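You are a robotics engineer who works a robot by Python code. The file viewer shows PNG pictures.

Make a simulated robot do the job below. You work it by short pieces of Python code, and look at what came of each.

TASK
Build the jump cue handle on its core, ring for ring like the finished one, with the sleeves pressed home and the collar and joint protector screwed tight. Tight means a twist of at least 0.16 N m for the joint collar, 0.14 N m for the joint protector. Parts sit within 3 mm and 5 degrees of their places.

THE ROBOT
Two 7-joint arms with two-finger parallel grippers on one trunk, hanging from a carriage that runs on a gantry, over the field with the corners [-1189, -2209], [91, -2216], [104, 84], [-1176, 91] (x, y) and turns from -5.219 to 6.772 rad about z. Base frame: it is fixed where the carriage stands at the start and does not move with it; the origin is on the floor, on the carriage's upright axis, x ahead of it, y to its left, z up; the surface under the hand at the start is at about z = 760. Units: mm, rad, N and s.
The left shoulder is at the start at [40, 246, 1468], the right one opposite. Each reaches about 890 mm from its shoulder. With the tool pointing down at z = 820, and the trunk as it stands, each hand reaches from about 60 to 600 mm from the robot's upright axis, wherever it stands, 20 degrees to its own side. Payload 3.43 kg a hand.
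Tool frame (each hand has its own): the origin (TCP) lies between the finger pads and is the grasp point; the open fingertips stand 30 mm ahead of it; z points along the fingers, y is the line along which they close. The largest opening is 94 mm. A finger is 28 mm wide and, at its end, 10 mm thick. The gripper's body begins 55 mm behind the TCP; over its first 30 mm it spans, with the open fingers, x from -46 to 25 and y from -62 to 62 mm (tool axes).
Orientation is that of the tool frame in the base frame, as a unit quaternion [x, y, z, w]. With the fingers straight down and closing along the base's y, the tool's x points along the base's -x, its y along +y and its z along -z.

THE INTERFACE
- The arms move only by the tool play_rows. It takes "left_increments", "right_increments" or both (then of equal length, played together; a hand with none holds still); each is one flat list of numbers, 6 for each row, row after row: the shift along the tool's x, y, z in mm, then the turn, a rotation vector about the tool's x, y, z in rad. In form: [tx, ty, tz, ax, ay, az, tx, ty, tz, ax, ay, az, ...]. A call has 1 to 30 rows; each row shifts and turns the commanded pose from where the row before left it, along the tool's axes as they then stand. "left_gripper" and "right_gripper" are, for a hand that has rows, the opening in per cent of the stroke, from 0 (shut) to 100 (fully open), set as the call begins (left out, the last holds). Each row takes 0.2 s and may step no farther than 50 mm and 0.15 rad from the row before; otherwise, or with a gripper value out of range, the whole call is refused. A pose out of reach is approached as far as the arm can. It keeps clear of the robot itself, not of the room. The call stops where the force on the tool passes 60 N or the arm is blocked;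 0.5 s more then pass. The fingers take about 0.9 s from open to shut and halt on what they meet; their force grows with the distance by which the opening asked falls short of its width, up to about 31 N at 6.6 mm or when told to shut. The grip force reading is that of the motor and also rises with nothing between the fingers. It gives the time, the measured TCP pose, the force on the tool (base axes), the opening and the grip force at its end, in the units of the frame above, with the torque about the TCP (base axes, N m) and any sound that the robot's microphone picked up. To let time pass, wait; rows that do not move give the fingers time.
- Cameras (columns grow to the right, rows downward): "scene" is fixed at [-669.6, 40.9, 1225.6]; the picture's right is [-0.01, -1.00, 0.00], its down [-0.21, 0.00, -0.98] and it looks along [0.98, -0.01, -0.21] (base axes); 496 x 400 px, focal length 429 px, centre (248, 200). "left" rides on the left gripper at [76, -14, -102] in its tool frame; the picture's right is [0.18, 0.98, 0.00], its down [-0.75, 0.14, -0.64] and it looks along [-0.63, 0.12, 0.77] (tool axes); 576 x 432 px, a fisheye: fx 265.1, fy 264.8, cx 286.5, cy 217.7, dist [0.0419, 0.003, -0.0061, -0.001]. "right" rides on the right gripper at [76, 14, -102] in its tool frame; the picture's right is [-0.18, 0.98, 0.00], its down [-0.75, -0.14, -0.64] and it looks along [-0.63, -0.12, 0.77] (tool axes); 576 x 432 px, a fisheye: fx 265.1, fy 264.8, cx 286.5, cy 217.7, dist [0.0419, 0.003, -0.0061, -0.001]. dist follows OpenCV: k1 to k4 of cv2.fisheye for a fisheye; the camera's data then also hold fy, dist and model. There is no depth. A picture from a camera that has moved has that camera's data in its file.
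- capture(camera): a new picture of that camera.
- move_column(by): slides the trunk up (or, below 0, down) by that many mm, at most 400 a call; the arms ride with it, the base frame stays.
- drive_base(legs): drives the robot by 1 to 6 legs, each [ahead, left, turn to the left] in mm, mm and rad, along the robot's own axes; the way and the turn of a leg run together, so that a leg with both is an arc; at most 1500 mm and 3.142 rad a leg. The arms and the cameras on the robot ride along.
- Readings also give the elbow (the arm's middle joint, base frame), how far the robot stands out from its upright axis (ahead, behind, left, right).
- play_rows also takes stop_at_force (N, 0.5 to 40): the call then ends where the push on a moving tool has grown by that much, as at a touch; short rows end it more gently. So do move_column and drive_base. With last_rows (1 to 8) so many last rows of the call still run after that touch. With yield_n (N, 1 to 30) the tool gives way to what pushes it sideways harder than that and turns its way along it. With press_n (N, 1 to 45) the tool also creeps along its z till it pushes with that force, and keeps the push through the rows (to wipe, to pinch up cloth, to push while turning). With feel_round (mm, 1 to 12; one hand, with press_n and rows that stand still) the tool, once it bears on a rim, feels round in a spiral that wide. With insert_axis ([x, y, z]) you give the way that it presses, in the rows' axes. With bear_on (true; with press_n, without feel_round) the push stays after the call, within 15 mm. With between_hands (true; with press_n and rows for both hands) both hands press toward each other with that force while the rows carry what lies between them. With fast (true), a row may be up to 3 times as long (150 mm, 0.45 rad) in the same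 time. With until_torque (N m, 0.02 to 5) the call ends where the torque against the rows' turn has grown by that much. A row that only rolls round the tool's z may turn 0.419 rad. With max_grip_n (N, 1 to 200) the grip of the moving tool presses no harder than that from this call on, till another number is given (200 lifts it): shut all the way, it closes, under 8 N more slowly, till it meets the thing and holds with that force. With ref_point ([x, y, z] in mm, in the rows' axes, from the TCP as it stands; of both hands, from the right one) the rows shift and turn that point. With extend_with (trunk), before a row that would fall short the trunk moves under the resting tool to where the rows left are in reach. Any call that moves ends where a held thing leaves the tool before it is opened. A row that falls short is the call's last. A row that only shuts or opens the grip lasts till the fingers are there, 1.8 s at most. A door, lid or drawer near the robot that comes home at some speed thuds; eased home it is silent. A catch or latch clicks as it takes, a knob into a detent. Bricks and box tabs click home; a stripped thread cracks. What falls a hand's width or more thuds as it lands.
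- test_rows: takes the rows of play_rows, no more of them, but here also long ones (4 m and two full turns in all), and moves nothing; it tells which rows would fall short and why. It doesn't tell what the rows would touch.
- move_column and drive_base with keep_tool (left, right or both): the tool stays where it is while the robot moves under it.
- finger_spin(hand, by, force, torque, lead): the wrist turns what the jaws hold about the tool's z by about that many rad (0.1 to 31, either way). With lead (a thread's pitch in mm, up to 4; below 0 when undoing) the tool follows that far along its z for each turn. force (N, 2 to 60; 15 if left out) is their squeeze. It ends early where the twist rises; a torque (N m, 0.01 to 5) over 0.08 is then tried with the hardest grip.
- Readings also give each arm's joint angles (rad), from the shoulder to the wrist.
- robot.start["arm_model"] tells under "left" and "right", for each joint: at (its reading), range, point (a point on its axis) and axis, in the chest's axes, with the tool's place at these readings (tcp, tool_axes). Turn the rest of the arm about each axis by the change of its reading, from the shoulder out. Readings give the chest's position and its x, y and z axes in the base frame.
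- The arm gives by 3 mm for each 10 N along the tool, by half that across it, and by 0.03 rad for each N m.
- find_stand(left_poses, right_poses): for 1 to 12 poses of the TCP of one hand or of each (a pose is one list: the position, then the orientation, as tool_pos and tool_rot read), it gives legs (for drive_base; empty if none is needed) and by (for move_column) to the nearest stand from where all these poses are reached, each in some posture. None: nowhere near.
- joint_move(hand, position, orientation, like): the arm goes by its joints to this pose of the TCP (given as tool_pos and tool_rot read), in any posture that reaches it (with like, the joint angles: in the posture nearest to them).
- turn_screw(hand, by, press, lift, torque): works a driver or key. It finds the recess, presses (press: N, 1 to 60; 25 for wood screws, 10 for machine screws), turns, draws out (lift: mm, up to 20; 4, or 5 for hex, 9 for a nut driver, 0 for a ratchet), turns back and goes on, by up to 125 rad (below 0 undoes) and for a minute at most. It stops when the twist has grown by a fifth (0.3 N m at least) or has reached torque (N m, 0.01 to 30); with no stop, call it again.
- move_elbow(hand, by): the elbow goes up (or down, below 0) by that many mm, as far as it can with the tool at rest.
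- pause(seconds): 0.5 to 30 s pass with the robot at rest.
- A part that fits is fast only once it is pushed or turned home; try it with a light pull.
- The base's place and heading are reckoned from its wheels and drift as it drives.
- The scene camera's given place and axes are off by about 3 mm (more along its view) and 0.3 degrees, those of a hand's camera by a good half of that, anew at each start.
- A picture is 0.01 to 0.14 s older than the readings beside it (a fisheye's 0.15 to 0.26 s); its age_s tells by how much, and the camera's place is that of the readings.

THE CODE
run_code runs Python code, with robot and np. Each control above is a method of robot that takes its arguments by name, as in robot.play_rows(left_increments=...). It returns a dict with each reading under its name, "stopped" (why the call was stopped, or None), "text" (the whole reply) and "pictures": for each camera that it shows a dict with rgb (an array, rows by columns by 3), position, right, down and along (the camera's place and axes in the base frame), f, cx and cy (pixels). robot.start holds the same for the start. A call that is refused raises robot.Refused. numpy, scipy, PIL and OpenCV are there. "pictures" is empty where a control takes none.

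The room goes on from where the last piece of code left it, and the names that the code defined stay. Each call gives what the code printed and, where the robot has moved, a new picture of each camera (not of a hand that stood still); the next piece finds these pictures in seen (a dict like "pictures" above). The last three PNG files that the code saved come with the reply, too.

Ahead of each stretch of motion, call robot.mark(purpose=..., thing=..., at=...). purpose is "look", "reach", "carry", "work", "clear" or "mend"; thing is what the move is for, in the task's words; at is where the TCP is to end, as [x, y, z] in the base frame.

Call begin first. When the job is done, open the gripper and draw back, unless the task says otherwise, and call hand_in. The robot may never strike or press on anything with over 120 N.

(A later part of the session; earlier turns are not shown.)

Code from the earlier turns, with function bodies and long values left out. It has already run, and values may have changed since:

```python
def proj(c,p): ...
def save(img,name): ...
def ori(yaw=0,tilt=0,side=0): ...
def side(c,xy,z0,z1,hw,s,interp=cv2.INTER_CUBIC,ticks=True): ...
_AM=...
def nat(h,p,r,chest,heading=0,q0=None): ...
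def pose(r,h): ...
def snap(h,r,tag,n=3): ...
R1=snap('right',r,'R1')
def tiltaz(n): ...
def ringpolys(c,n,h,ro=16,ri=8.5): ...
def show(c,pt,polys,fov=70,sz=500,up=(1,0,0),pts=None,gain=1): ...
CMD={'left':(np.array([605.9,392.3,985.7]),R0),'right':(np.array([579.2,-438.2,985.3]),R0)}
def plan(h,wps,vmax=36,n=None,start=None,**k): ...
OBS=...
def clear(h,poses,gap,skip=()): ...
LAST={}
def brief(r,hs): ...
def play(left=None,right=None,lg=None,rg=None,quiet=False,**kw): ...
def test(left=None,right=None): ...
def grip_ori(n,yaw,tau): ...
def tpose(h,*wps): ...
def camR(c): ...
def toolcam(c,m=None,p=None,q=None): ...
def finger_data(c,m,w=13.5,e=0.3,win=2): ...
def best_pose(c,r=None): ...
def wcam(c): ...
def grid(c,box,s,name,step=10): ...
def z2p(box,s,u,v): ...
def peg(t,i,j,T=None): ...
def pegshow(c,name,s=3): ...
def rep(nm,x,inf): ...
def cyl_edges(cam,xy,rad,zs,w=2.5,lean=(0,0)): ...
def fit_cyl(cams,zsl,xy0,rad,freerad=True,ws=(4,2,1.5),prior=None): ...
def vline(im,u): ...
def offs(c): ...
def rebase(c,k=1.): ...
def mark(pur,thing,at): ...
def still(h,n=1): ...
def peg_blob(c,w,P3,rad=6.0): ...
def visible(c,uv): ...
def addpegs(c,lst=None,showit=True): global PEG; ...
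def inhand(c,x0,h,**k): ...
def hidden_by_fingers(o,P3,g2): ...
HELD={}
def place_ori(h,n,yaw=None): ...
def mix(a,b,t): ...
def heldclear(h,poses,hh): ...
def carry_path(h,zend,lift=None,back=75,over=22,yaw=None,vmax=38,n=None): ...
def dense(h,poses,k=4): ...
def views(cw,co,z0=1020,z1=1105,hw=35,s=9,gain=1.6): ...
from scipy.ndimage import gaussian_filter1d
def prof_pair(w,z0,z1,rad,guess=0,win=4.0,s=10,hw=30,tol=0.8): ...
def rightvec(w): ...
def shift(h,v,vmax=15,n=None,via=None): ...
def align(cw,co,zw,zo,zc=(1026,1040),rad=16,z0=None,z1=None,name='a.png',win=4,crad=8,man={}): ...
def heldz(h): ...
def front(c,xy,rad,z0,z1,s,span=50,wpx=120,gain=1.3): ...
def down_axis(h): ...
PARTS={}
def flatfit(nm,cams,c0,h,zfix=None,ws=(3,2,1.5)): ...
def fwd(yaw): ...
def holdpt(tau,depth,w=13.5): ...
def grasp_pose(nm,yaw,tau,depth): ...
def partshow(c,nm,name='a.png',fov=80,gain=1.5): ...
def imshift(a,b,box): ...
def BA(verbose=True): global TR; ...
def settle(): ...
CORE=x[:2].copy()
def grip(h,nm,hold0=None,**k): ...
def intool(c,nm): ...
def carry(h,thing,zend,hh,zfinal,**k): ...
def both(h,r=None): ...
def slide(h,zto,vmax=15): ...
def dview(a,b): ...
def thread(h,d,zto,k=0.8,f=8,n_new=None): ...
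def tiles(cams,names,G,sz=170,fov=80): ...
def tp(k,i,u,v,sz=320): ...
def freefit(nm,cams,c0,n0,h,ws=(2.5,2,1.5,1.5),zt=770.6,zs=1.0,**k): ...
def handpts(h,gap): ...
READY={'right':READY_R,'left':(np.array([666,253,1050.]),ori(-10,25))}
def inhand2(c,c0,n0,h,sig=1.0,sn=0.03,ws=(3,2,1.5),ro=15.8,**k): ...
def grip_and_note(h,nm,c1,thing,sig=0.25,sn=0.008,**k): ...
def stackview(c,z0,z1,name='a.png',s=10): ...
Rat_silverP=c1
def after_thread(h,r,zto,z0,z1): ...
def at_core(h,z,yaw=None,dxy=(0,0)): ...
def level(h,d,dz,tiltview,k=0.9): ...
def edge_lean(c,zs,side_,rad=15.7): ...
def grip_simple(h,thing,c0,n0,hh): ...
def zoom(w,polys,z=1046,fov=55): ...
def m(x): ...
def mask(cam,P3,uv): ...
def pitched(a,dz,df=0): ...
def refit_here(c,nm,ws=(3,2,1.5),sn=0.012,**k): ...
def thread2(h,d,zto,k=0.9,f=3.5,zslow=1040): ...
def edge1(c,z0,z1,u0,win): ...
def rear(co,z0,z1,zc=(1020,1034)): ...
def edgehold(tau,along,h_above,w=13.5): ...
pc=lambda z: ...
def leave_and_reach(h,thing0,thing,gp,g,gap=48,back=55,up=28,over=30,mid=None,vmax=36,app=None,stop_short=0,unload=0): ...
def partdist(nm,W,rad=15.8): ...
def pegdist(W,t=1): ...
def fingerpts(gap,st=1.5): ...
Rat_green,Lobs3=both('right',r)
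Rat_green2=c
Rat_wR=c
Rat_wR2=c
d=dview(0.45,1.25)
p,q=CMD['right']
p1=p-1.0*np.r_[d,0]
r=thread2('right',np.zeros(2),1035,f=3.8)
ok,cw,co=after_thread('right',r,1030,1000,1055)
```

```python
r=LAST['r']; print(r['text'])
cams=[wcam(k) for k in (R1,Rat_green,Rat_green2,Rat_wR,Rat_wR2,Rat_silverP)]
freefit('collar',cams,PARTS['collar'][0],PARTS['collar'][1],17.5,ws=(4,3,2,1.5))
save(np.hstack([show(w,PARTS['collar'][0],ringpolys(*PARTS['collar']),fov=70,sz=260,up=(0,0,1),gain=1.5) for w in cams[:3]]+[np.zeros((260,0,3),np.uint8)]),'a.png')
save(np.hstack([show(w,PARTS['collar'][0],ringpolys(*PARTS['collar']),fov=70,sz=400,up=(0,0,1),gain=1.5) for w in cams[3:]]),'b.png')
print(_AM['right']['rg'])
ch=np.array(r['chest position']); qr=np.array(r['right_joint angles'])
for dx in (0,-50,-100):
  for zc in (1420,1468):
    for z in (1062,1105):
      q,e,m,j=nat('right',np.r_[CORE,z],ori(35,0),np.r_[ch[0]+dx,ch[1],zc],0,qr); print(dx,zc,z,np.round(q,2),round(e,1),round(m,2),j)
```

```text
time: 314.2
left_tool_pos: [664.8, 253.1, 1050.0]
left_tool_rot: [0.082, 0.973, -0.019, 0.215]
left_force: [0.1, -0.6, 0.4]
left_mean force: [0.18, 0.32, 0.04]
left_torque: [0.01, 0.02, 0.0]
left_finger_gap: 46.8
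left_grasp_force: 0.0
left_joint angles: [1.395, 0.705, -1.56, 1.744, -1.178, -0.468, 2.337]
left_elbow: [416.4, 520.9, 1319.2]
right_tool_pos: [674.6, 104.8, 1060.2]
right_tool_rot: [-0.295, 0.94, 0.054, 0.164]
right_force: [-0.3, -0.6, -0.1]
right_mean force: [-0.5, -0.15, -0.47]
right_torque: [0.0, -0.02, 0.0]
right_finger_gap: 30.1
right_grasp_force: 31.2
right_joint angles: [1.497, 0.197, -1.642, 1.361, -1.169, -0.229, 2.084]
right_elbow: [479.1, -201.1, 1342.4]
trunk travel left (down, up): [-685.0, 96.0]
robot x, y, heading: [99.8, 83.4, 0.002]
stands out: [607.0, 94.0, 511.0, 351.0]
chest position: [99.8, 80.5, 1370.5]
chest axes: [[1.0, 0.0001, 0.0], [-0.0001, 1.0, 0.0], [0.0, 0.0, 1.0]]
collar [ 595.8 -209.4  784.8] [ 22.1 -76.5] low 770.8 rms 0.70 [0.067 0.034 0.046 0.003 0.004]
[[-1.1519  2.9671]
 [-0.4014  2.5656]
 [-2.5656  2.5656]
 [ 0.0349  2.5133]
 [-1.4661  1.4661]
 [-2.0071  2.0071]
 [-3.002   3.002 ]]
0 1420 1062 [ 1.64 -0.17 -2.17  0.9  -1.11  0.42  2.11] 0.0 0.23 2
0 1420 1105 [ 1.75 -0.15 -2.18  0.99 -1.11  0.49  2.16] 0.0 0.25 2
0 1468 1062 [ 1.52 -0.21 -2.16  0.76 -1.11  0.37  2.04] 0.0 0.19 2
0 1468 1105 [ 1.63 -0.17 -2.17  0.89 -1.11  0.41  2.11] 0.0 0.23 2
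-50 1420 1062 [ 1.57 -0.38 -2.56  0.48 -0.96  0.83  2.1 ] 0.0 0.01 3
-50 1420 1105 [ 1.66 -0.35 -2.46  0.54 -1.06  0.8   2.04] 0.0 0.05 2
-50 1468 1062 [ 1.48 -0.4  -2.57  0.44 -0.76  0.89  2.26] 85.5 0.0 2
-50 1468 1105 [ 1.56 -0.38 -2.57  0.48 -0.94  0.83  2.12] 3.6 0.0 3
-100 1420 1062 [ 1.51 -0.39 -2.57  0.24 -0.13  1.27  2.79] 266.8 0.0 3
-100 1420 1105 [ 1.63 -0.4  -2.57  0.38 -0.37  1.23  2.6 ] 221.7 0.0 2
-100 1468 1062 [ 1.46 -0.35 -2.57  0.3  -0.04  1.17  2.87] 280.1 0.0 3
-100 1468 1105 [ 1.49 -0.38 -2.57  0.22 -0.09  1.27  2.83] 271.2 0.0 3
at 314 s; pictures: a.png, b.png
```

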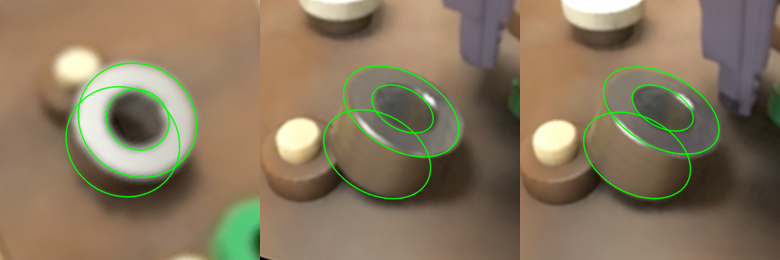

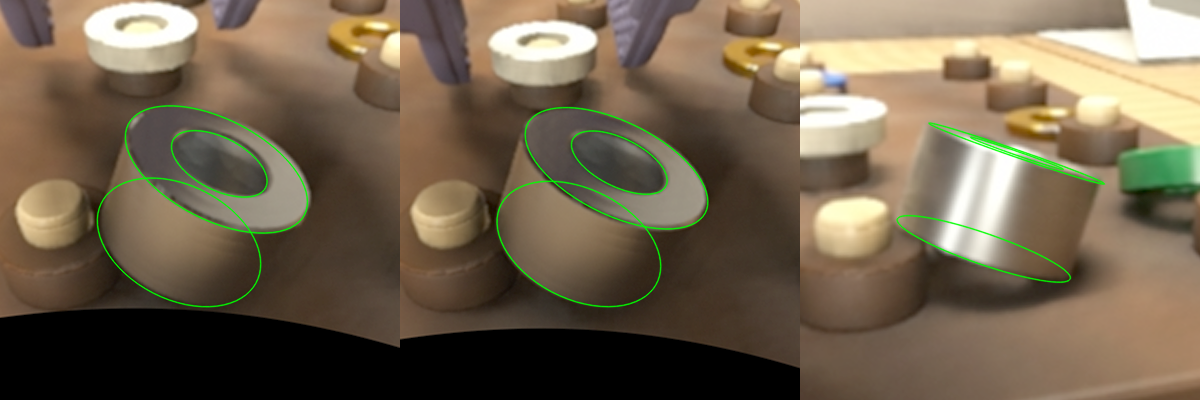

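```python
n_=PARTS['collar'][1]
def collar_grasp(depth=5.0):
    cc,n_,h=PARTS['collar']; az=np.degrees(np.arctan2(n_[1],n_[0])); g=grip_ori(n_,az+180,0); return cc-g.apply([0,0,30-depth]),g
gp,g=collar_grasp(); print(gp,g.apply([0,0,1]),n_)
F=fingerpts(44); print('pegs',pegdist(gp+g.apply(F)),pegdist(gp+g.apply(fingerpts(31))),(gp+g.apply(F))[:,2].min(),clear('right',[(gp,g)],44))
p,q=CMD['right']
W=[(p+[-40,-40,30],q),(gp+n_*60,ori(70,22)),(gp+n_*30,g),(gp,g),(gp+[0,0,80],g),(np.r_[640,-60,1080],ori(160,5)),(np.r_[CORE,1105],ori(215,0)),(np.r_[CORE,1062],ori(215,0)),(np.r_[CORE,1062],ori(110,0)),(np.r_[CORE,1062],ori(0,0))]
print(tpose('right',*W))
for zc in (1370,1400,1420,1466):
    for z in (1062,1105):
      qq,e,m,j=nat('right',np.r_[CORE,z],ori(35,0),np.r_[ch[0],ch[1],zc],0,qr); print(zc,z,np.round(qq,2),round(e,1),round(m,2),j)
    qq,e,m,j=nat('right',gp,g,np.r_[ch[0],ch[1],zc],0,qr); print('  pick',np.round(qq,2),round(e,1),round(m,2),j)
```

```text
[ 598.0037 -218.5131  807.9289] [-0.0878  0.3655 -0.9267] [ 0.0878 -0.3655  0.9267]
pegs 13.832661918757218 8.997928063433012 775.7930937793878 {'fing-z': 775.1, 'fing-collar': 0.5}
every row is in reach
1370 1062 [ 1.76 -0.15 -2.18  1.   -1.11  0.5   2.17] 0.0 0.25 2
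1370 1105 [ 1.86 -0.15 -2.19  1.05 -1.11  0.57  2.2 ] 0.0 0.26 2
  pick [ 1.23  0.64 -2.12  1.05 -0.66  0.46  0.33] 0.0 0.45 3
1400 1062 [ 1.69 -0.16 -2.17  0.95 -1.11  0.45  2.14] 0.0 0.24 2
1400 1105 [ 1.79 -0.15 -2.18  1.02 -1.11  0.52  2.18] 0.0 0.25 2
  pick [ 1.15  0.57 -2.12  0.92 -0.62  0.5   0.31] 0.0 0.45 3
1420 1062 [ 1.64 -0.17 -2.17  0.9  -1.11  0.42  2.11] 0.0 0.23 2
1420 1105 [ 1.75 -0.15 -2.18  0.99 -1.11  0.49  2.16] 0.0 0.25 2
  pick [ 1.1   0.52 -2.12  0.81 -0.6   0.53  0.29] 0.0 0.45 3
1466 1062 [ 1.52 -0.21 -2.16  0.77 -1.11  0.37  2.04] 0.0 0.19 2
1466 1105 [ 1.63 -0.17 -2.17  0.9  -1.11  0.42  2.11] 0.0 0.23 2
  pick [ 0.95  0.33 -2.17  0.43 -0.53  0.71  0.28] 0.0 0.39 4
at 314 s; pictures: scene
```

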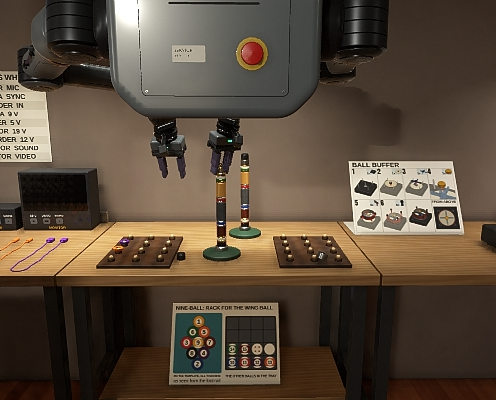

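```python
OBS['stack']=(CORE[0],CORE[1],16,760,1030)
gp,g=collar_grasp(5.0)
c=leave_and_reach('right','brass ring','joint collar',gp,g,gap=45,back=50,up=15,over=45,stop_short=16,app=n_)
partshow(c,'collar'); Rat_col=c
Lobs4=snap('left',LAST['r'],'obs'); stackview(Lobs4,985,1066,'b.png',s=8)
```

```text
16 {'fing-z': 789.9, 'fing-core': 10.9, 'fing-collar': 1.0, 'fing-stack': 3.3}
every row is in reach
right t 319.0 pos [ 598.8 -224.9  821.6] off [-0.6 -0.5 -1.2] roff [ 0.005 -0.001 -0.005] F [0.2, 0.3, -0.4] T [-0.02, 0.02, 0.0] gap 45.0 gf 0.0 
   q [1.232, 0.672, -2.065, 1.079, -0.71, 0.44, 0.3] chest z 1371.8
collar in tool [-0.2 -1.  39.9] [-0.004 -0.003 -1.   ]
at 319 s; pictures: scene, right, a.png, b.png
```

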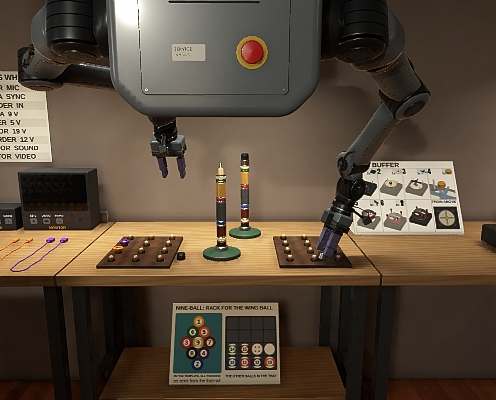

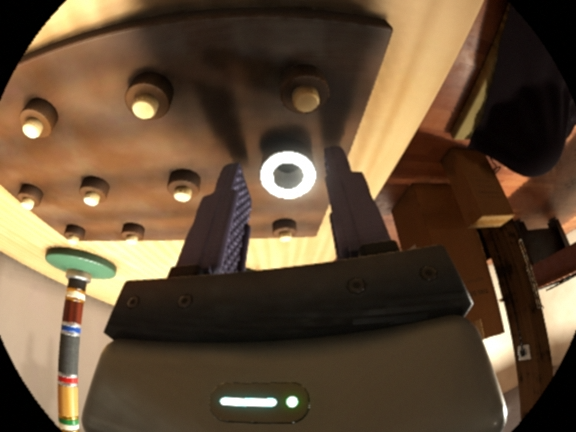

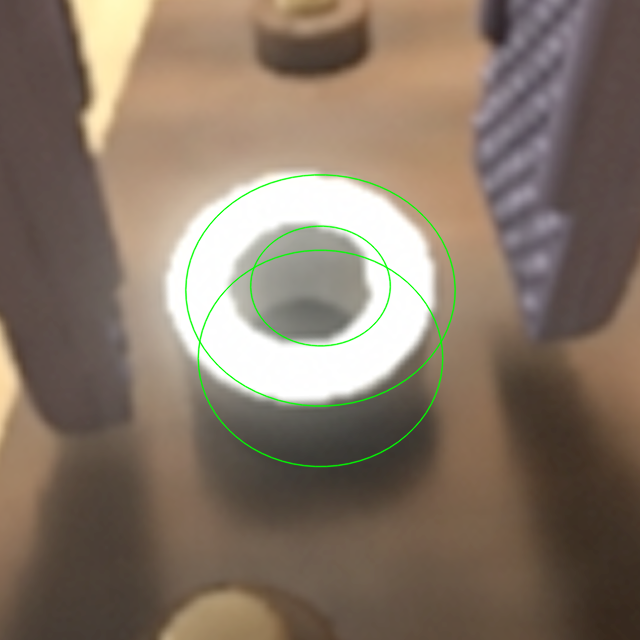

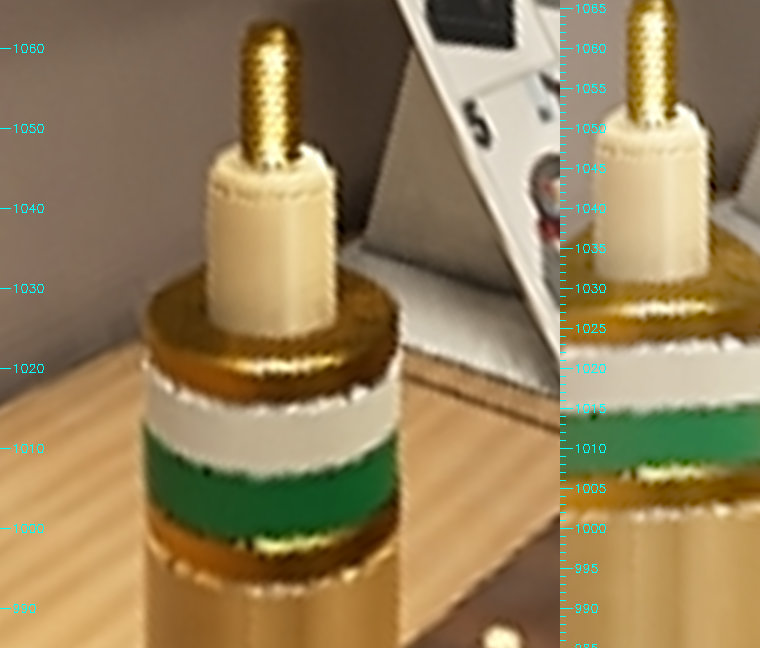

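```python
keep=PARTS['collar']
refit_here(c,'collar',ws=(6,4,3,2,1.5),sn=0.01); print(PARTS['collar'],tiltaz(PARTS['collar'][1])); im1=partshow(c,'collar',None)
gp,g=collar_grasp(5.0); g=grip_ori(PARTS['collar'][1],103.5,0); gp=PARTS['collar'][0]-g.apply([0,0,25]); print(gp)
save(im1,'a.png')
```

```text
collar shift right/up [-2.23  0.67] tilt [-0.1 -0.3] rms 0.16
(array([ 593.5441, -209.1833,  785.2845]), array([ 0.0853, -0.3696,  0.9253]), 17.5) [ 22.3 -77. ]
collar in tool [-1.1  1.2 39.7] [ 0.  0. -1.]
[ 595.6761 -218.4233  808.4162]
at 319 s; pictures: a.png
```

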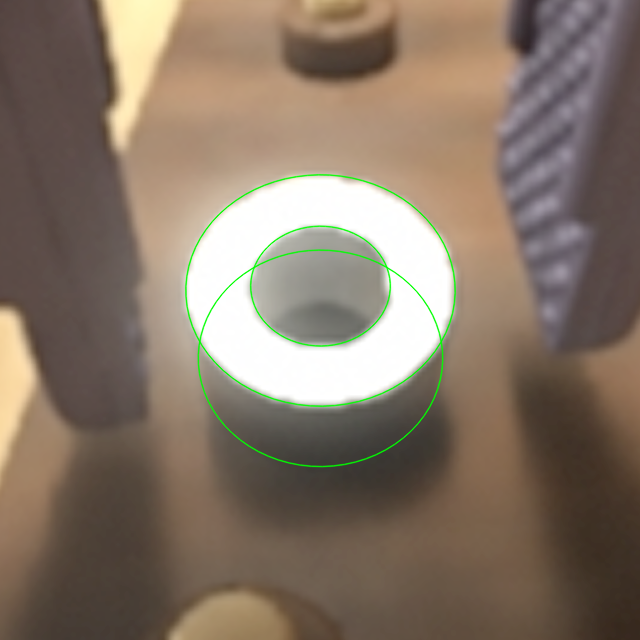

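```python
rebase(c,0.7)
pl=plan('right',[(gp+PARTS['collar'][1]*9,g,4),(gp,g)],vmax=7); print(len(pl))
mark('reach','joint collar',gp); play(right=pl,stop_at_force=5,quiet=True); r=settle(); brief(r,['right'])
c=snap('right',r,'at collar'); Rat_col2=c
refit_here(c,'collar',ws=(4,3,2,1.5),sn=0.01); partshow(c,'collar')
```

```text
3
right t 320.6 pos [ 597.1 -217.6  810.1] off [1.4 0.8 1.7] roff [ 0.     0.001 -0.004] F [0.7, 0.0, -0.3] T [0.0, -0.01, -0.04] gap 45.0 gf 0.0 
   q [1.203, 0.646, -2.061, 1.045, -0.693, 0.44, 0.298] chest z 1371.8
collar shift right/up [0.74 0.96] tilt [-0.2  0.2] rms 0.14
collar in tool [-0.8  0.6 25.9] [-0.004  0.002 -1.   ]
at 321 s; pictures: scene, right, a.png
```

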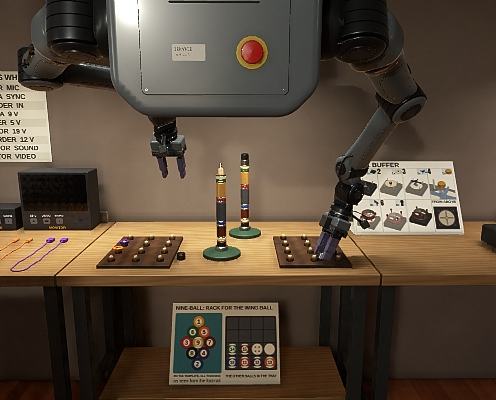

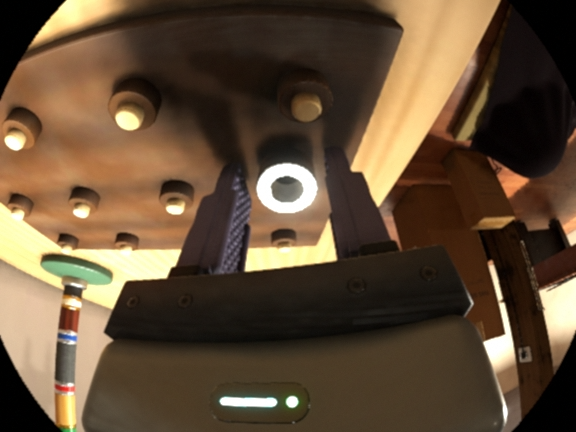

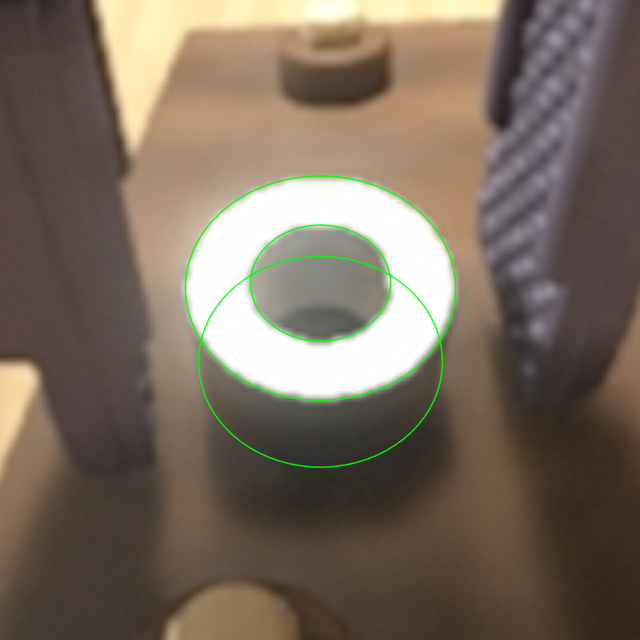

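```python
c0,n0,hh=intool(c,'collar'); p_,q_=best_pose(c); print('multi-view in tool',q_.inv().apply(keep[0]-p_))
c0=np.array([-1.0,0,26.2]); n0=np.array([0,0,-1.])
cg=grip_simple('right','joint collar',c0,n0,17.5); Cg=cg
```

```text
multi-view in tool [ 0.7955 -0.8007 26.6504]
gap 30.4 30.6 [1.1, 0.1, -0.8]
at 322 s; pictures: scene, right, b.png
```

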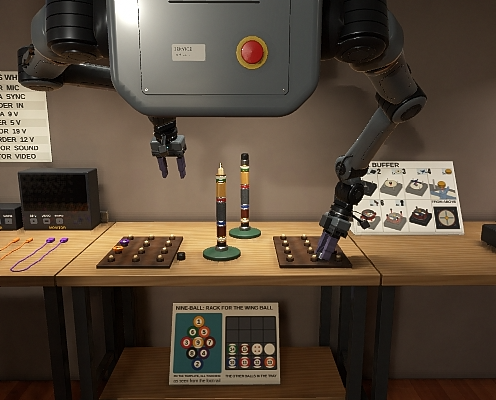

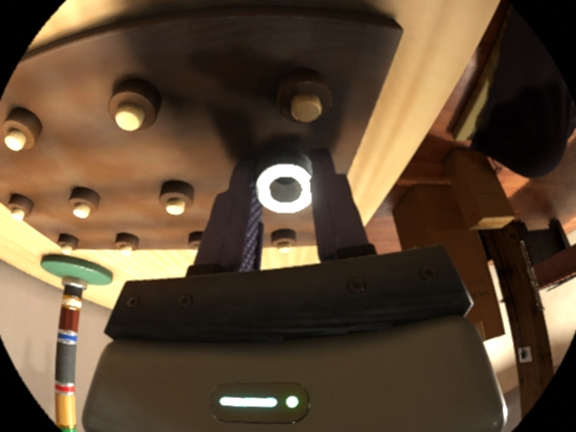

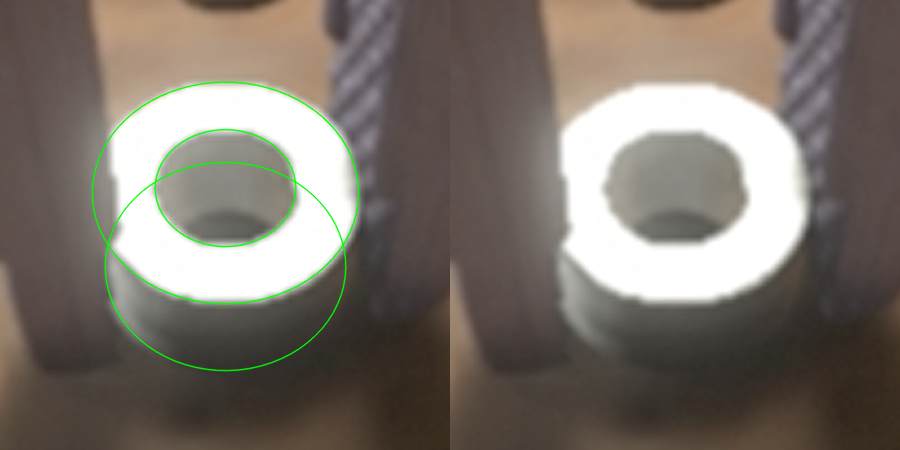

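```python
def sweepclear(h,p,q,gap=47,ztcp=1062):
    H=handpts(h,gap); W=np.vstack([p+q.apply(v) for v in H.values()]); rr=np.hypot(*(W[:,:2]-CORE).T); o=1e9
    for rad,z0 in ((45,700),(78,ztcp+55),(98,ztcp+85)):
        o=min(o,np.hypot(np.maximum(0,rr-rad),np.maximum(0,z0-W[:,2])).min())
    return o
res=[]
for x in (640,655,670,685):
  for y in (250,265,280,295):
    for z in (990,1010,1030,1050):
      for yaw in (-20,-10,0,10):
        for tl in (20,30,40):
            p=np.array([x,y,z],float); q=ori(yaw,tl); w=toolcam(Lobs4,None,p,q); uv=proj(w,np.array([np.r_[CORE,1065],np.r_[CORE,1025]]))
            if uv[:,0].min()<55 or uv[:,0].max()>150 or uv[0,1]>235: continue
            sc_=sweepclear('left',p,q)
            if sc_>28: res.append((np.linalg.norm(w['position']-np.r_[CORE,1050]),sc_,x,y,z,yaw,tl,w['position'][2],*uv[0]))
res.sort(); print(np.round(np.array(res[:12]))); print(sweepclear('left',*READY['left']))
```

```text
[[ 235.   28.  655.  280. 1050.  -10.   40. 1080.   55.  208.]
 [ 242.   31.  670.  280. 1050.  -20.   40. 1080.   72.  213.]
 [ 244.   34.  640.  280. 1050.  -10.   40. 1080.   69.  212.]
 [ 247.   29.  640.  265. 1050.  -20.   40. 1080.  109.  222.]
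 [ 250.   35.  655.  280. 1050.  -20.   40. 1080.   86.  217.]
 [ 253.   37.  670.  295. 1050.  -20.   30. 1101.   57.  225.]
 [ 255.   44.  670.  295. 1050.  -20.   40. 1080.   63.  212.]
 [ 256.   46.  640.  295. 1050.  -10.   40. 1080.   58.  211.]
 [ 259.   40.  640.  280. 1050.  -20.   40. 1080.   99.  220.]
 [ 260.   40.  655.  295. 1050.  -20.   30. 1101.   71.  231.]
 [ 263.   48.  655.  295. 1050.  -20.   40. 1080.   77.  216.]
 [ 271.   52.  640.  295. 1050.  -20.   40. 1080.   89.  219.]]
0.0
at 322 s; pictures: none, as the robot has not moved
```

```python
del OBS['collar']
LOBS=(np.array([655,283,1049.]),ori(-20,38)); print(sweepclear('left',*LOBS))
p0,q0=CMD['right']; qe=ori(240,0); ch_=HELD['right'][0]
def over_core(h,zbot,q,hh,dxy=(0,0)): return np.r_[CORE+dxy,zbot+hh/2]-q.apply(HELD[h][0])
pe=over_core('right',1066.5,qe,17.5)
dd=p0[:2]-pe[:2]; dd/=np.linalg.norm(dd)
wr=[(p0+[0,-6,55],ori(112,19),30),(np.r_[pe[:2]+dd*80,pe[2]+14],ori(212,2),70),(pe+[0,0,12],qe,10),(pe,qe)]
pr=plan('right',wr,vmax=38); n=len(pr); pl=plan('left',[LOBS],n=10); pl=pl+[pl[-1]]*(n-len(pl))
D=dense('right',pr); print(n,clear('right',D,31),heldclear('right',D,17.5),clear('left',dense('left',pl),47)); t=test(left=pl,right=pr); print(t); assert t.startswith('every')
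mark('carry','joint collar',over_core('right',1043,qe,17.5)); play(left=pl,right=pr,quiet=True); r=settle(); brief(r,['left','right'])
cw,co=both('right',r)
d=align(cw,co,(1070,1078),(1067,1070),zc=(1034,1042),rad=15.7,z0=1015,z1=1100)
```

```text
36.45610488988499
22 {'fing-z': 777.9, 'fing-core': 10.3, 'fing-stack': 41.5} 8.7 {}
every row is in reach
left t 326.9 pos [ 653.9  283.1 1050.3] off [-1.1  0.1  1.3] roff [0.    0.002 0.009] F [0.7, 0.5, 0.6] T [0.0, 0.03, 0.03] gap 46.8 gf 0.1 
   q [1.297, 0.956, -1.585, 1.932, -0.775, -0.553, 1.937] chest z 1374.5
right t 326.9 pos [ 676.1  105.8 1100.4] off [ 1.3  0.6 -1. ] roff [-0.003  0.001  0.003] F [0.5, -1.0, -1.3] T [0.0, 0.0, 0.0] gap 30.3 gf 30.8 
   q [1.868, -0.169, -2.248, 1.044, -1.058, 0.607, -1.349] chest z 1374.5
right core 1.35 r8.15 s18 | part 5.20 r15.70 s30
left core -0.90 r7.90 s73 | part -2.55 r15.25 s61
part minus core [-1.13  4.55] per view [ 3.85 -1.65]
at 327 s; pictures: scene, right, left, a.png
```

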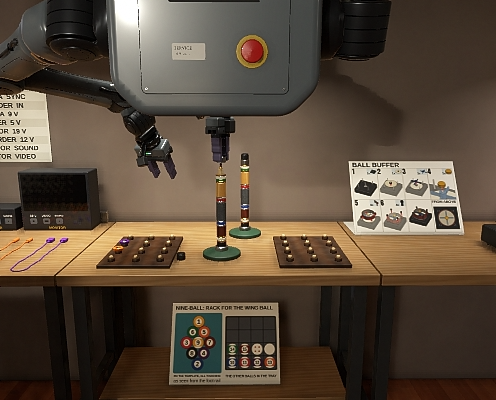

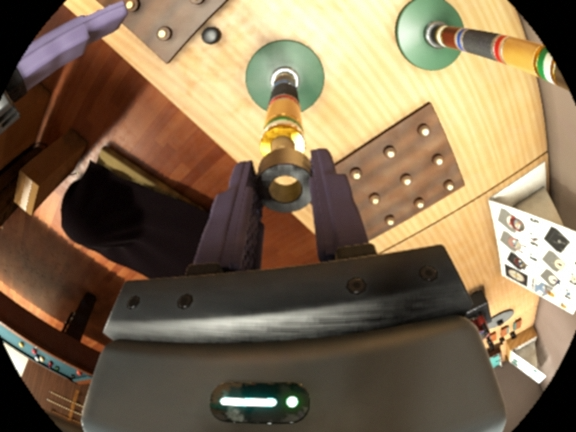

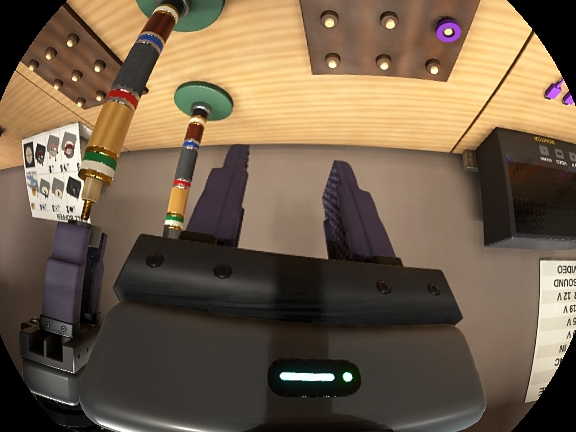

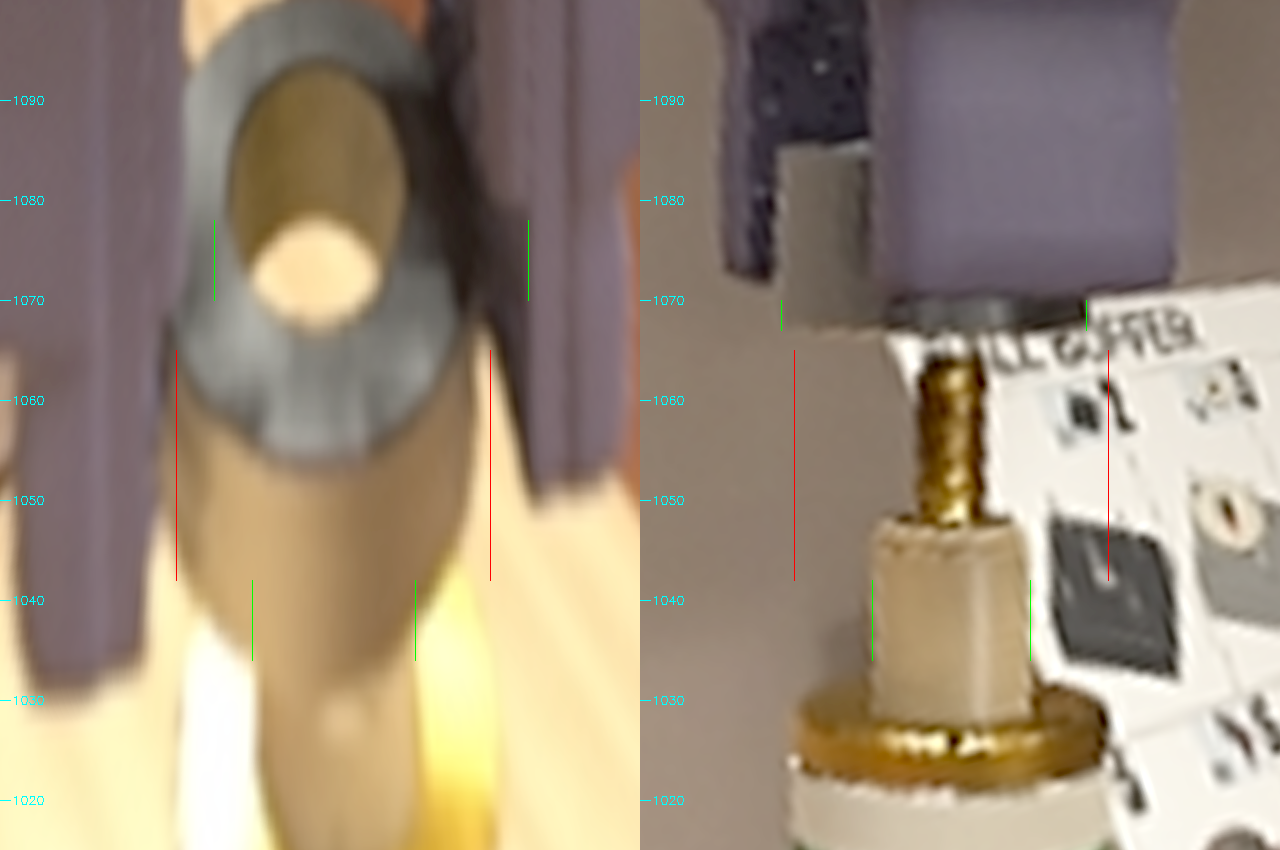

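```python
d=dview(-1.9,-1.8); print(d,LAST['A'])
p,q=CMD['right']; p1=p-0.85*np.r_[d,0]
pl=[(p1+[0,0,-dz],q) for dz in (1,5,10,14,16.5)]
r=play(right=pl,stop_at_force=5,quiet=True); cw,co=both('right'); brief(LAST['r'],['right'])
d=align(cw,co,(1050,1054),(1050,1053),zc=(1034,1042),rad=15.7,z0=1000,z1=1085)
```

```text
[ 2.3372 -0.2184] [[-0.7513  0.66  ]
 [-0.8232 -0.5678]]
right t 328.9 pos [ 674.6  104.9 1084.3] off [ 1.8 -0.5 -0.7] roff [-0.003  0.001  0.003] F [0.3, 0.3, -0.1] T [-0.03, -0.02, 0.0] gap 30.3 gf 30.8 
   q [1.834, -0.164, -2.231, 1.035, -1.072, 0.571, -1.363] chest z 1369.1
right core 0.10 r7.90 s10 | part 1.15 r15.65 s42
left core 0.60 r8.35 s52 | part -0.85 r15.25 s62
part minus core [0.37 2.01] per view [ 1.05 -1.45]
at 329 s; pictures: scene, right, a.png
```

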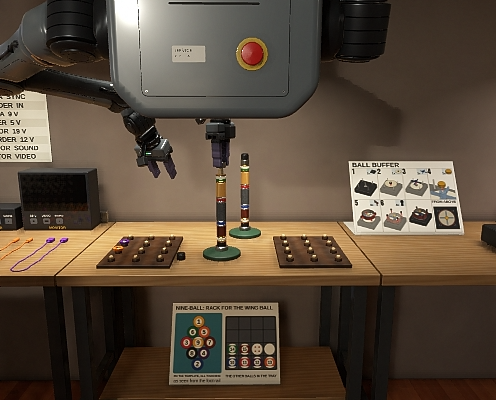

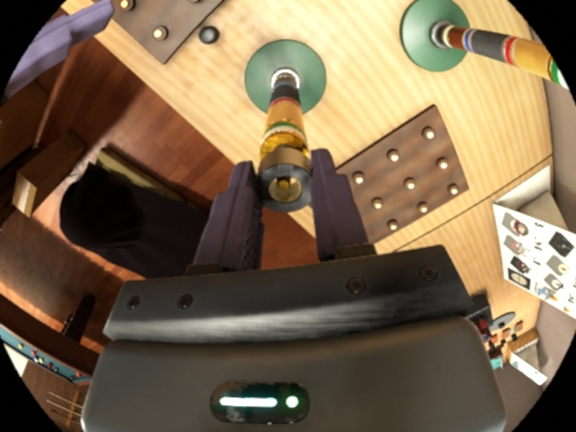

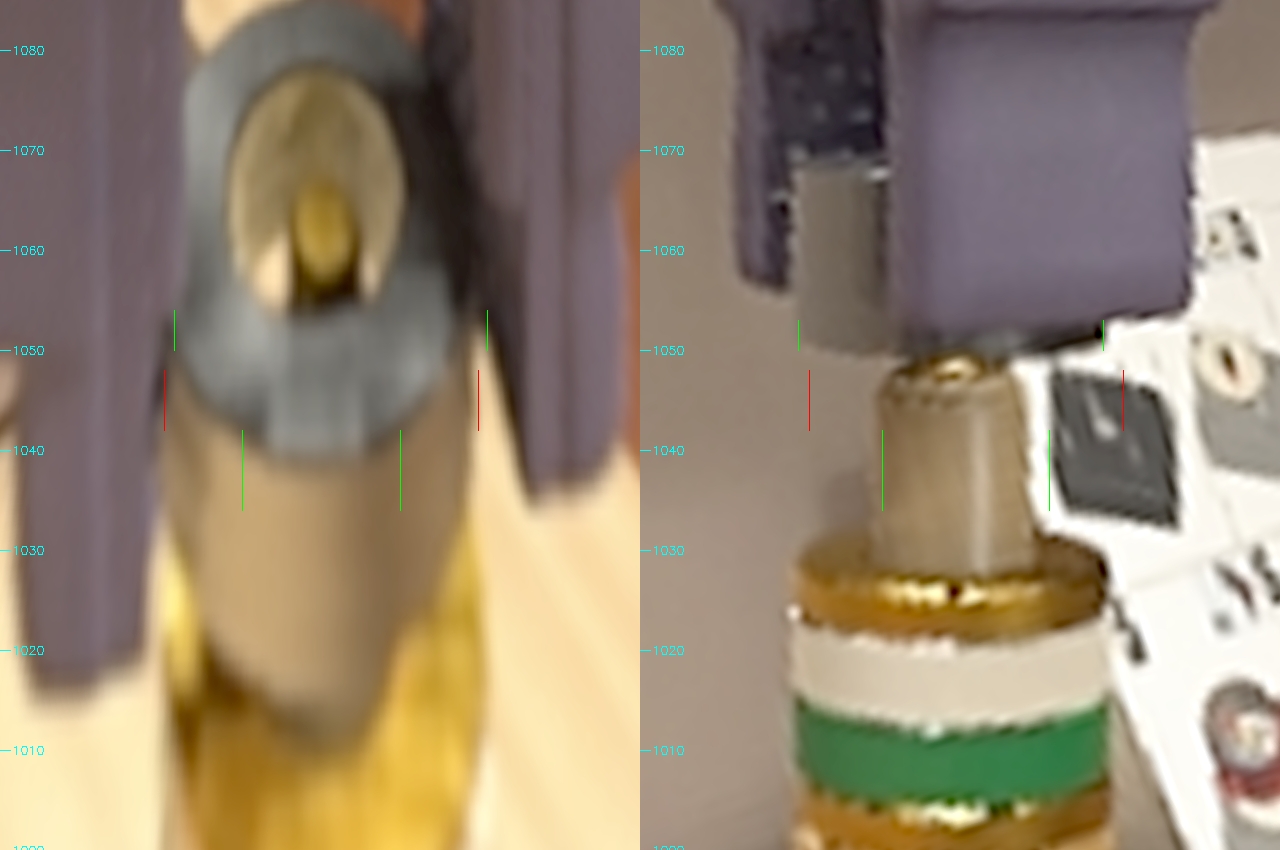

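```python
d=dview(-0.7,-0.3); print(d)
p,q=CMD['right']; p1=p-1.0*np.r_[d,0]
pl=[(p1+[0,0,-dz],q) for dz in (0.5,2,4,6,8,10,12,14,16,18,20,22)]
r=play(right=pl,stop_at_force=5); cw,co=both('right'); brief(LAST['r'],['right']); print(LAST['r']['right_mean force'])
d=align(cw,co,(1050,1054),(1050,1053),zc=(1034,1042),rad=15.7,z0=1000,z1=1085)
```

```text
[ 0.6141 -0.3619]
right t 331.7 pos [ 674.5  105.4 1068.8] off [ 2.3 -0.3  5.8] roff [-0.005  0.001  0.003] F [0.2, -1.0, 0.2] T [-0.06, 0.02, 0.04] gap 30.3 gf 30.7 
   q [1.806, -0.171, -2.239, 1.023, -1.058, 0.557, -1.36] chest z 1369.0
STOP: stopped in row 12 (right hand): the force on the tool changed by as much as was asked; the commanded pose now lies on the row's line, as far along as the tool got | ["right joints allow a turn about the tool's z of: [4.538, -1.92]", "stopped in row 12 (right hand): the force on the tool changed by as much as was asked; the commanded pose now lies on the row's line, as far along as the tool got"]
right t 332.2 pos [ 674.5  105.4 1068.8] off [0. 0. 0.] roff [0. 0. 0.] F [-0.2, -0.4, 0.2] T [-0.01, 0.04, -0.01] gap 30.3 gf 30.4 
   q [1.806, -0.171, -2.239, 1.023, -1.058, 0.557, -1.36] chest z 1369.1
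[0.69, 0.07, 0.08]
right core -0.55 r8.35 s15 | part 2.90 r15.20 s38
left core 0.55 r7.85 s14 | part -1.20 r15.70 s10
part minus core [-0.85  4.32] per view [ 3.45 -1.75]
at 332 s; pictures: scene, right, a.png
```

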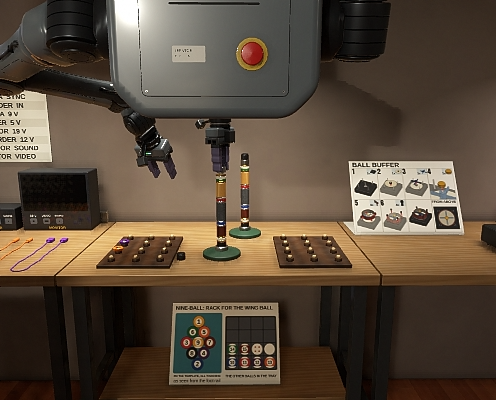

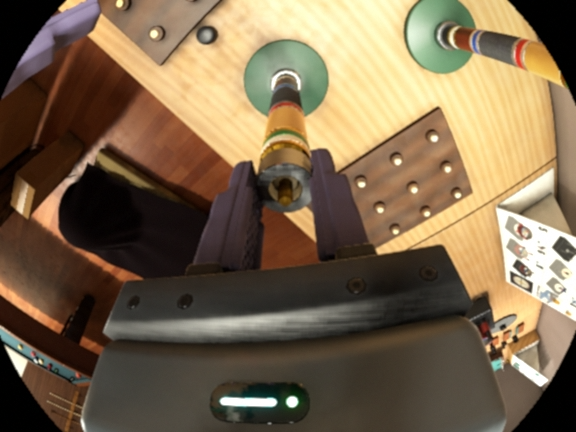

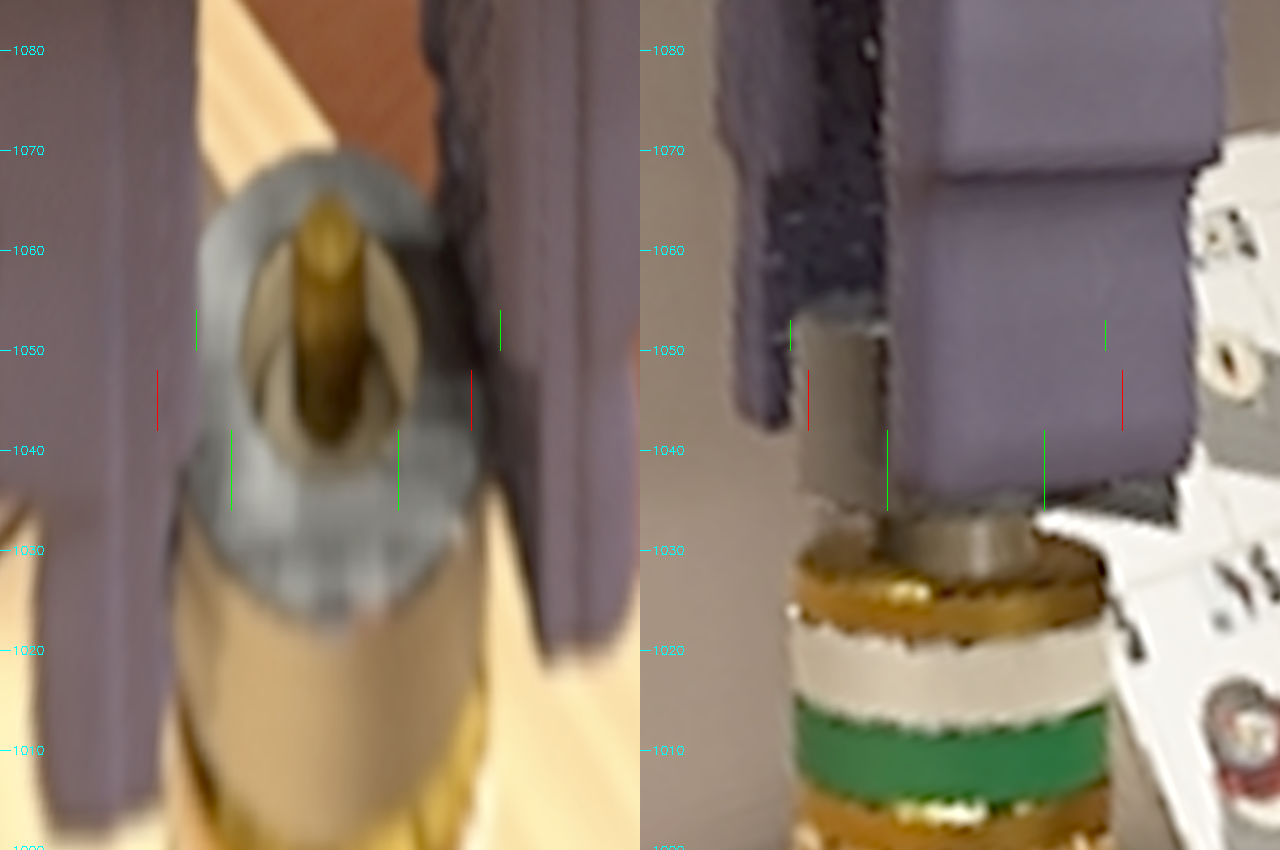

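```python
def rollrows(total,step=0.38):
    s=np.sign(total); T=abs(total); n=int(np.ceil(T/step))+1; w=np.ones(n); w[0]=w[-1]=0.5; w=w/w.sum()*T
    return [v for a in w for v in (0,0,0,0,0,float(s*a))]
def afterraw(h,r):
    LAST['r']=r; CMD[h]=pose(r,h); p,q=CMD[h]; f=-q.apply([1,0,0])
    print(h,'t',r['time'],'pos',p,'yaw %.1f'%np.degrees(np.arctan2(f[1],f[0])),'z',np.round(q.apply([0,0,1]),3),'F',r[h+'_force'],r.get(h+'_mean force'),'T',r[h+'_torque'],'gap',r[h+'_finger_gap'],'gf',r[h+'_grasp_force'],'\n   q',r[h+'_joint angles'],'chest z',r['chest position'][2])
    known=('time','left_','right_','trunk','robot x','stands','chest'); print('STOP:',r['stopped'],[l for l in r['text'].split('\n') if not l.startswith(known)])
Lcol0=co
rr_=rollrows(4.2); print(len(rr_)//6,robot.test_rows(right_increments=rr_)['text'])
mark('work','joint collar',[674.5,105,1062])
r=robot.play_rows(right_increments=rr_,press_n=6,until_torque=0.2,ref_point=[-1.0,0,26]); afterraw('right',r)
cw,co=both('right'); print(LAST['r']['right_mean force'],LAST['r']['right_torque']); stackview(co,1000,1075)
```

```text
13 every row is in reach
right t 335.3 pos [ 672.1  106.1 1068.5] yaw -0.7 z [ 0.004 -0.    -1.   ] F [1.5, -0.1, 4.9] None T [0.01, 0.07, 0.03] gap 30.3 gf 31.0 
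   q [1.545, -0.112, -1.665, 0.806, -1.484, 0.042, 2.505] chest z 1369.1
STOP: None ["right joints allow a turn about the tool's z of: [0.349, -6.109]"]
[2.11, 0.05, 5.65] [0.04, 0.11, 0.01]
at 336 s; pictures: scene, right, a.png
```

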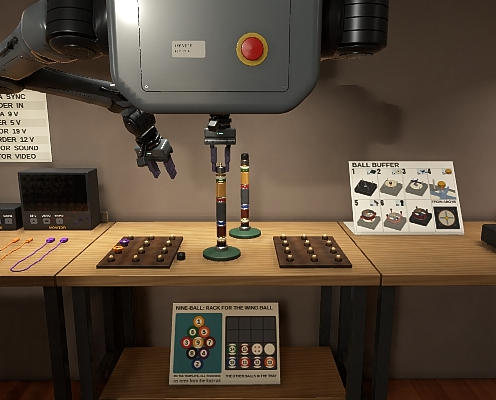

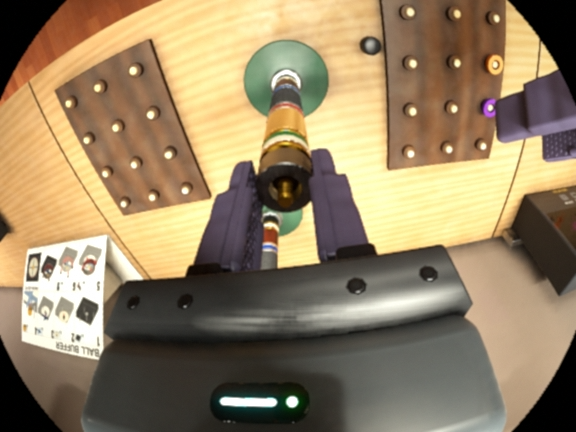

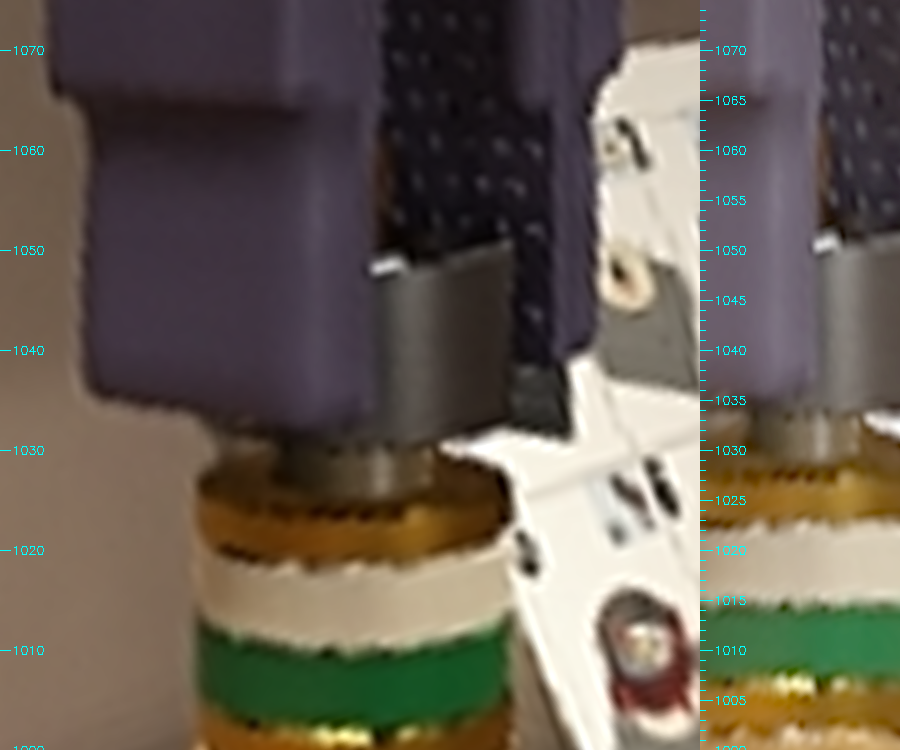

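```python
Lcol1=co
def pair(cs,z0=1010,z1=1060,hw=24,s=14,name='a.png',gain=1.7):
    ims=[side(wcam(c),CORE,z0,z1,hw,s) for c in cs]; save((255*(np.hstack(ims)/255.)**(1/gain)).astype(np.uint8),name)
pair([Lcol0,Lcol1])
for c in (Lcol0,Lcol1): print(best_pose(c)[0],c['tp'])
def zprof(c,u,z0,z1,du=1.0):
    im=side(wcam(c),CORE,z0,z1,30,10,ticks=False).astype(float); col=np.sqrt(im[:,int((u-du+30)*10):int((u+du+30)*10)].mean(1)*255)
    g=np.linalg.norm(gaussian_filter1d(col,4,axis=0,order=1),axis=1)*10; zs=z1-np.arange(len(g))/10
    k=[i for i in range(1,len(g)-1) if g[i]>g[i-1] and g[i]>=g[i+1] and g[i]>12]; return [(round(zs[i],1),int(g[i])) for i in k]
for c in (Lcol0,Lcol1):
    for u in (0,11,-11): print(u,zprof(c,u,1000,1058))
```

```text
[ 653.6508  282.992  1050.216 ] [ 654.   283.1 1050.4]
[ 654.036   282.9535 1049.7541] [ 654.4  283.1 1050. ]
0 [(np.float64(1036.0), 19), (np.float64(1033.0), 39), (np.float64(1027.2), 63), (np.float64(1025.4), 65), (np.float64(1024.0), 14), (np.float64(1021.6), 24), (np.float64(1020.2), 125), (np.float64(1012.2), 117), (np.float64(1010.7), 18), (np.float64(1006.1), 25), (np.float64(1004.6), 192), (np.float64(1002.6), 202), (np.float64(1001.1), 46)]
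11 [(np.float64(1036.2), 67), (np.float64(1034.1), 193), (np.float64(1031.3), 189), (np.float64(1029.8), 18), (np.float64(1027.6), 27), (np.float64(1026.2), 26), (np.float64(1022.2), 135), (np.float64(1013.8), 143), (np.float64(1006.0), 35), (np.float64(1003.0), 24), (np.float64(1001.6), 76)]
-11 [(np.float64(1055.8), 43), (np.float64(1052.8), 26), (np.float64(1051.5), 19), (np.float64(1034.8), 22), (np.float64(1033.6), 43), (np.float64(1031.9), 37), (np.float64(1028.5), 15), (np.float64(1027.0), 37), (np.float64(1025.4), 20), (np.float64(1021.6), 113), (np.float64(1013.3), 103), (np.float64(1011.5), 12), (np.float64(1005.8), 32), (np.float64(1004.8), 49), (np.float64(1003.5), 19), (np.float64(1000.6), 32)]
0 [(np.float64(1035.2), 13), (np.float64(1033.6), 18), (np.float64(1031.7), 12), (np.float64(1029.5), 23), (np.float64(1024.8), 59), (np.float64(1023.2), 77), (np.float64(1018.8), 121), (np.float64(1009.5), 96), (np.float64(1007.9), 12), (np.float64(1003.6), 34), (np.float64(1002.2), 178), (np.float64(1000.7), 144)]
11 [(np.float64(1057.5), 14), (np.float64(1056.3), 13), (np.float64(1054.7), 12), (np.float64(1053.5), 26), (np.float64(1052.2), 19), (np.float64(1049.9), 84), (np.float64(1048.1), 27), (np.float64(1033.0), 15), (np.float64(1031.1), 150), (np.float64(1029.2), 191), (np.float64(1027.8), 17), (np.float64(1025.6), 18), (np.float64(1024.1), 28), (np.float64(1022.6), 14), (np.float64(1020.0), 125), (np.float64(1013.0), 12), (np.float64(1011.4), 132), (np.float64(1003.9), 33), (np.float64(1003.1), 32)]
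-11 [(np.float64(1032.5), 21), (np.float64(1031.3), 55), (np.float64(1029.3), 42), (np.float64(1023.8), 29), (np.float64(1020.3), 55), (np.float64(1019.0), 125), (np.float64(1011.1), 88), (np.float64(1009.3), 13), (np.float64(1003.6), 35), (np.float64(1002.4), 48), (np.float64(1001.0), 12)]
at 336 s; pictures: a.png
```

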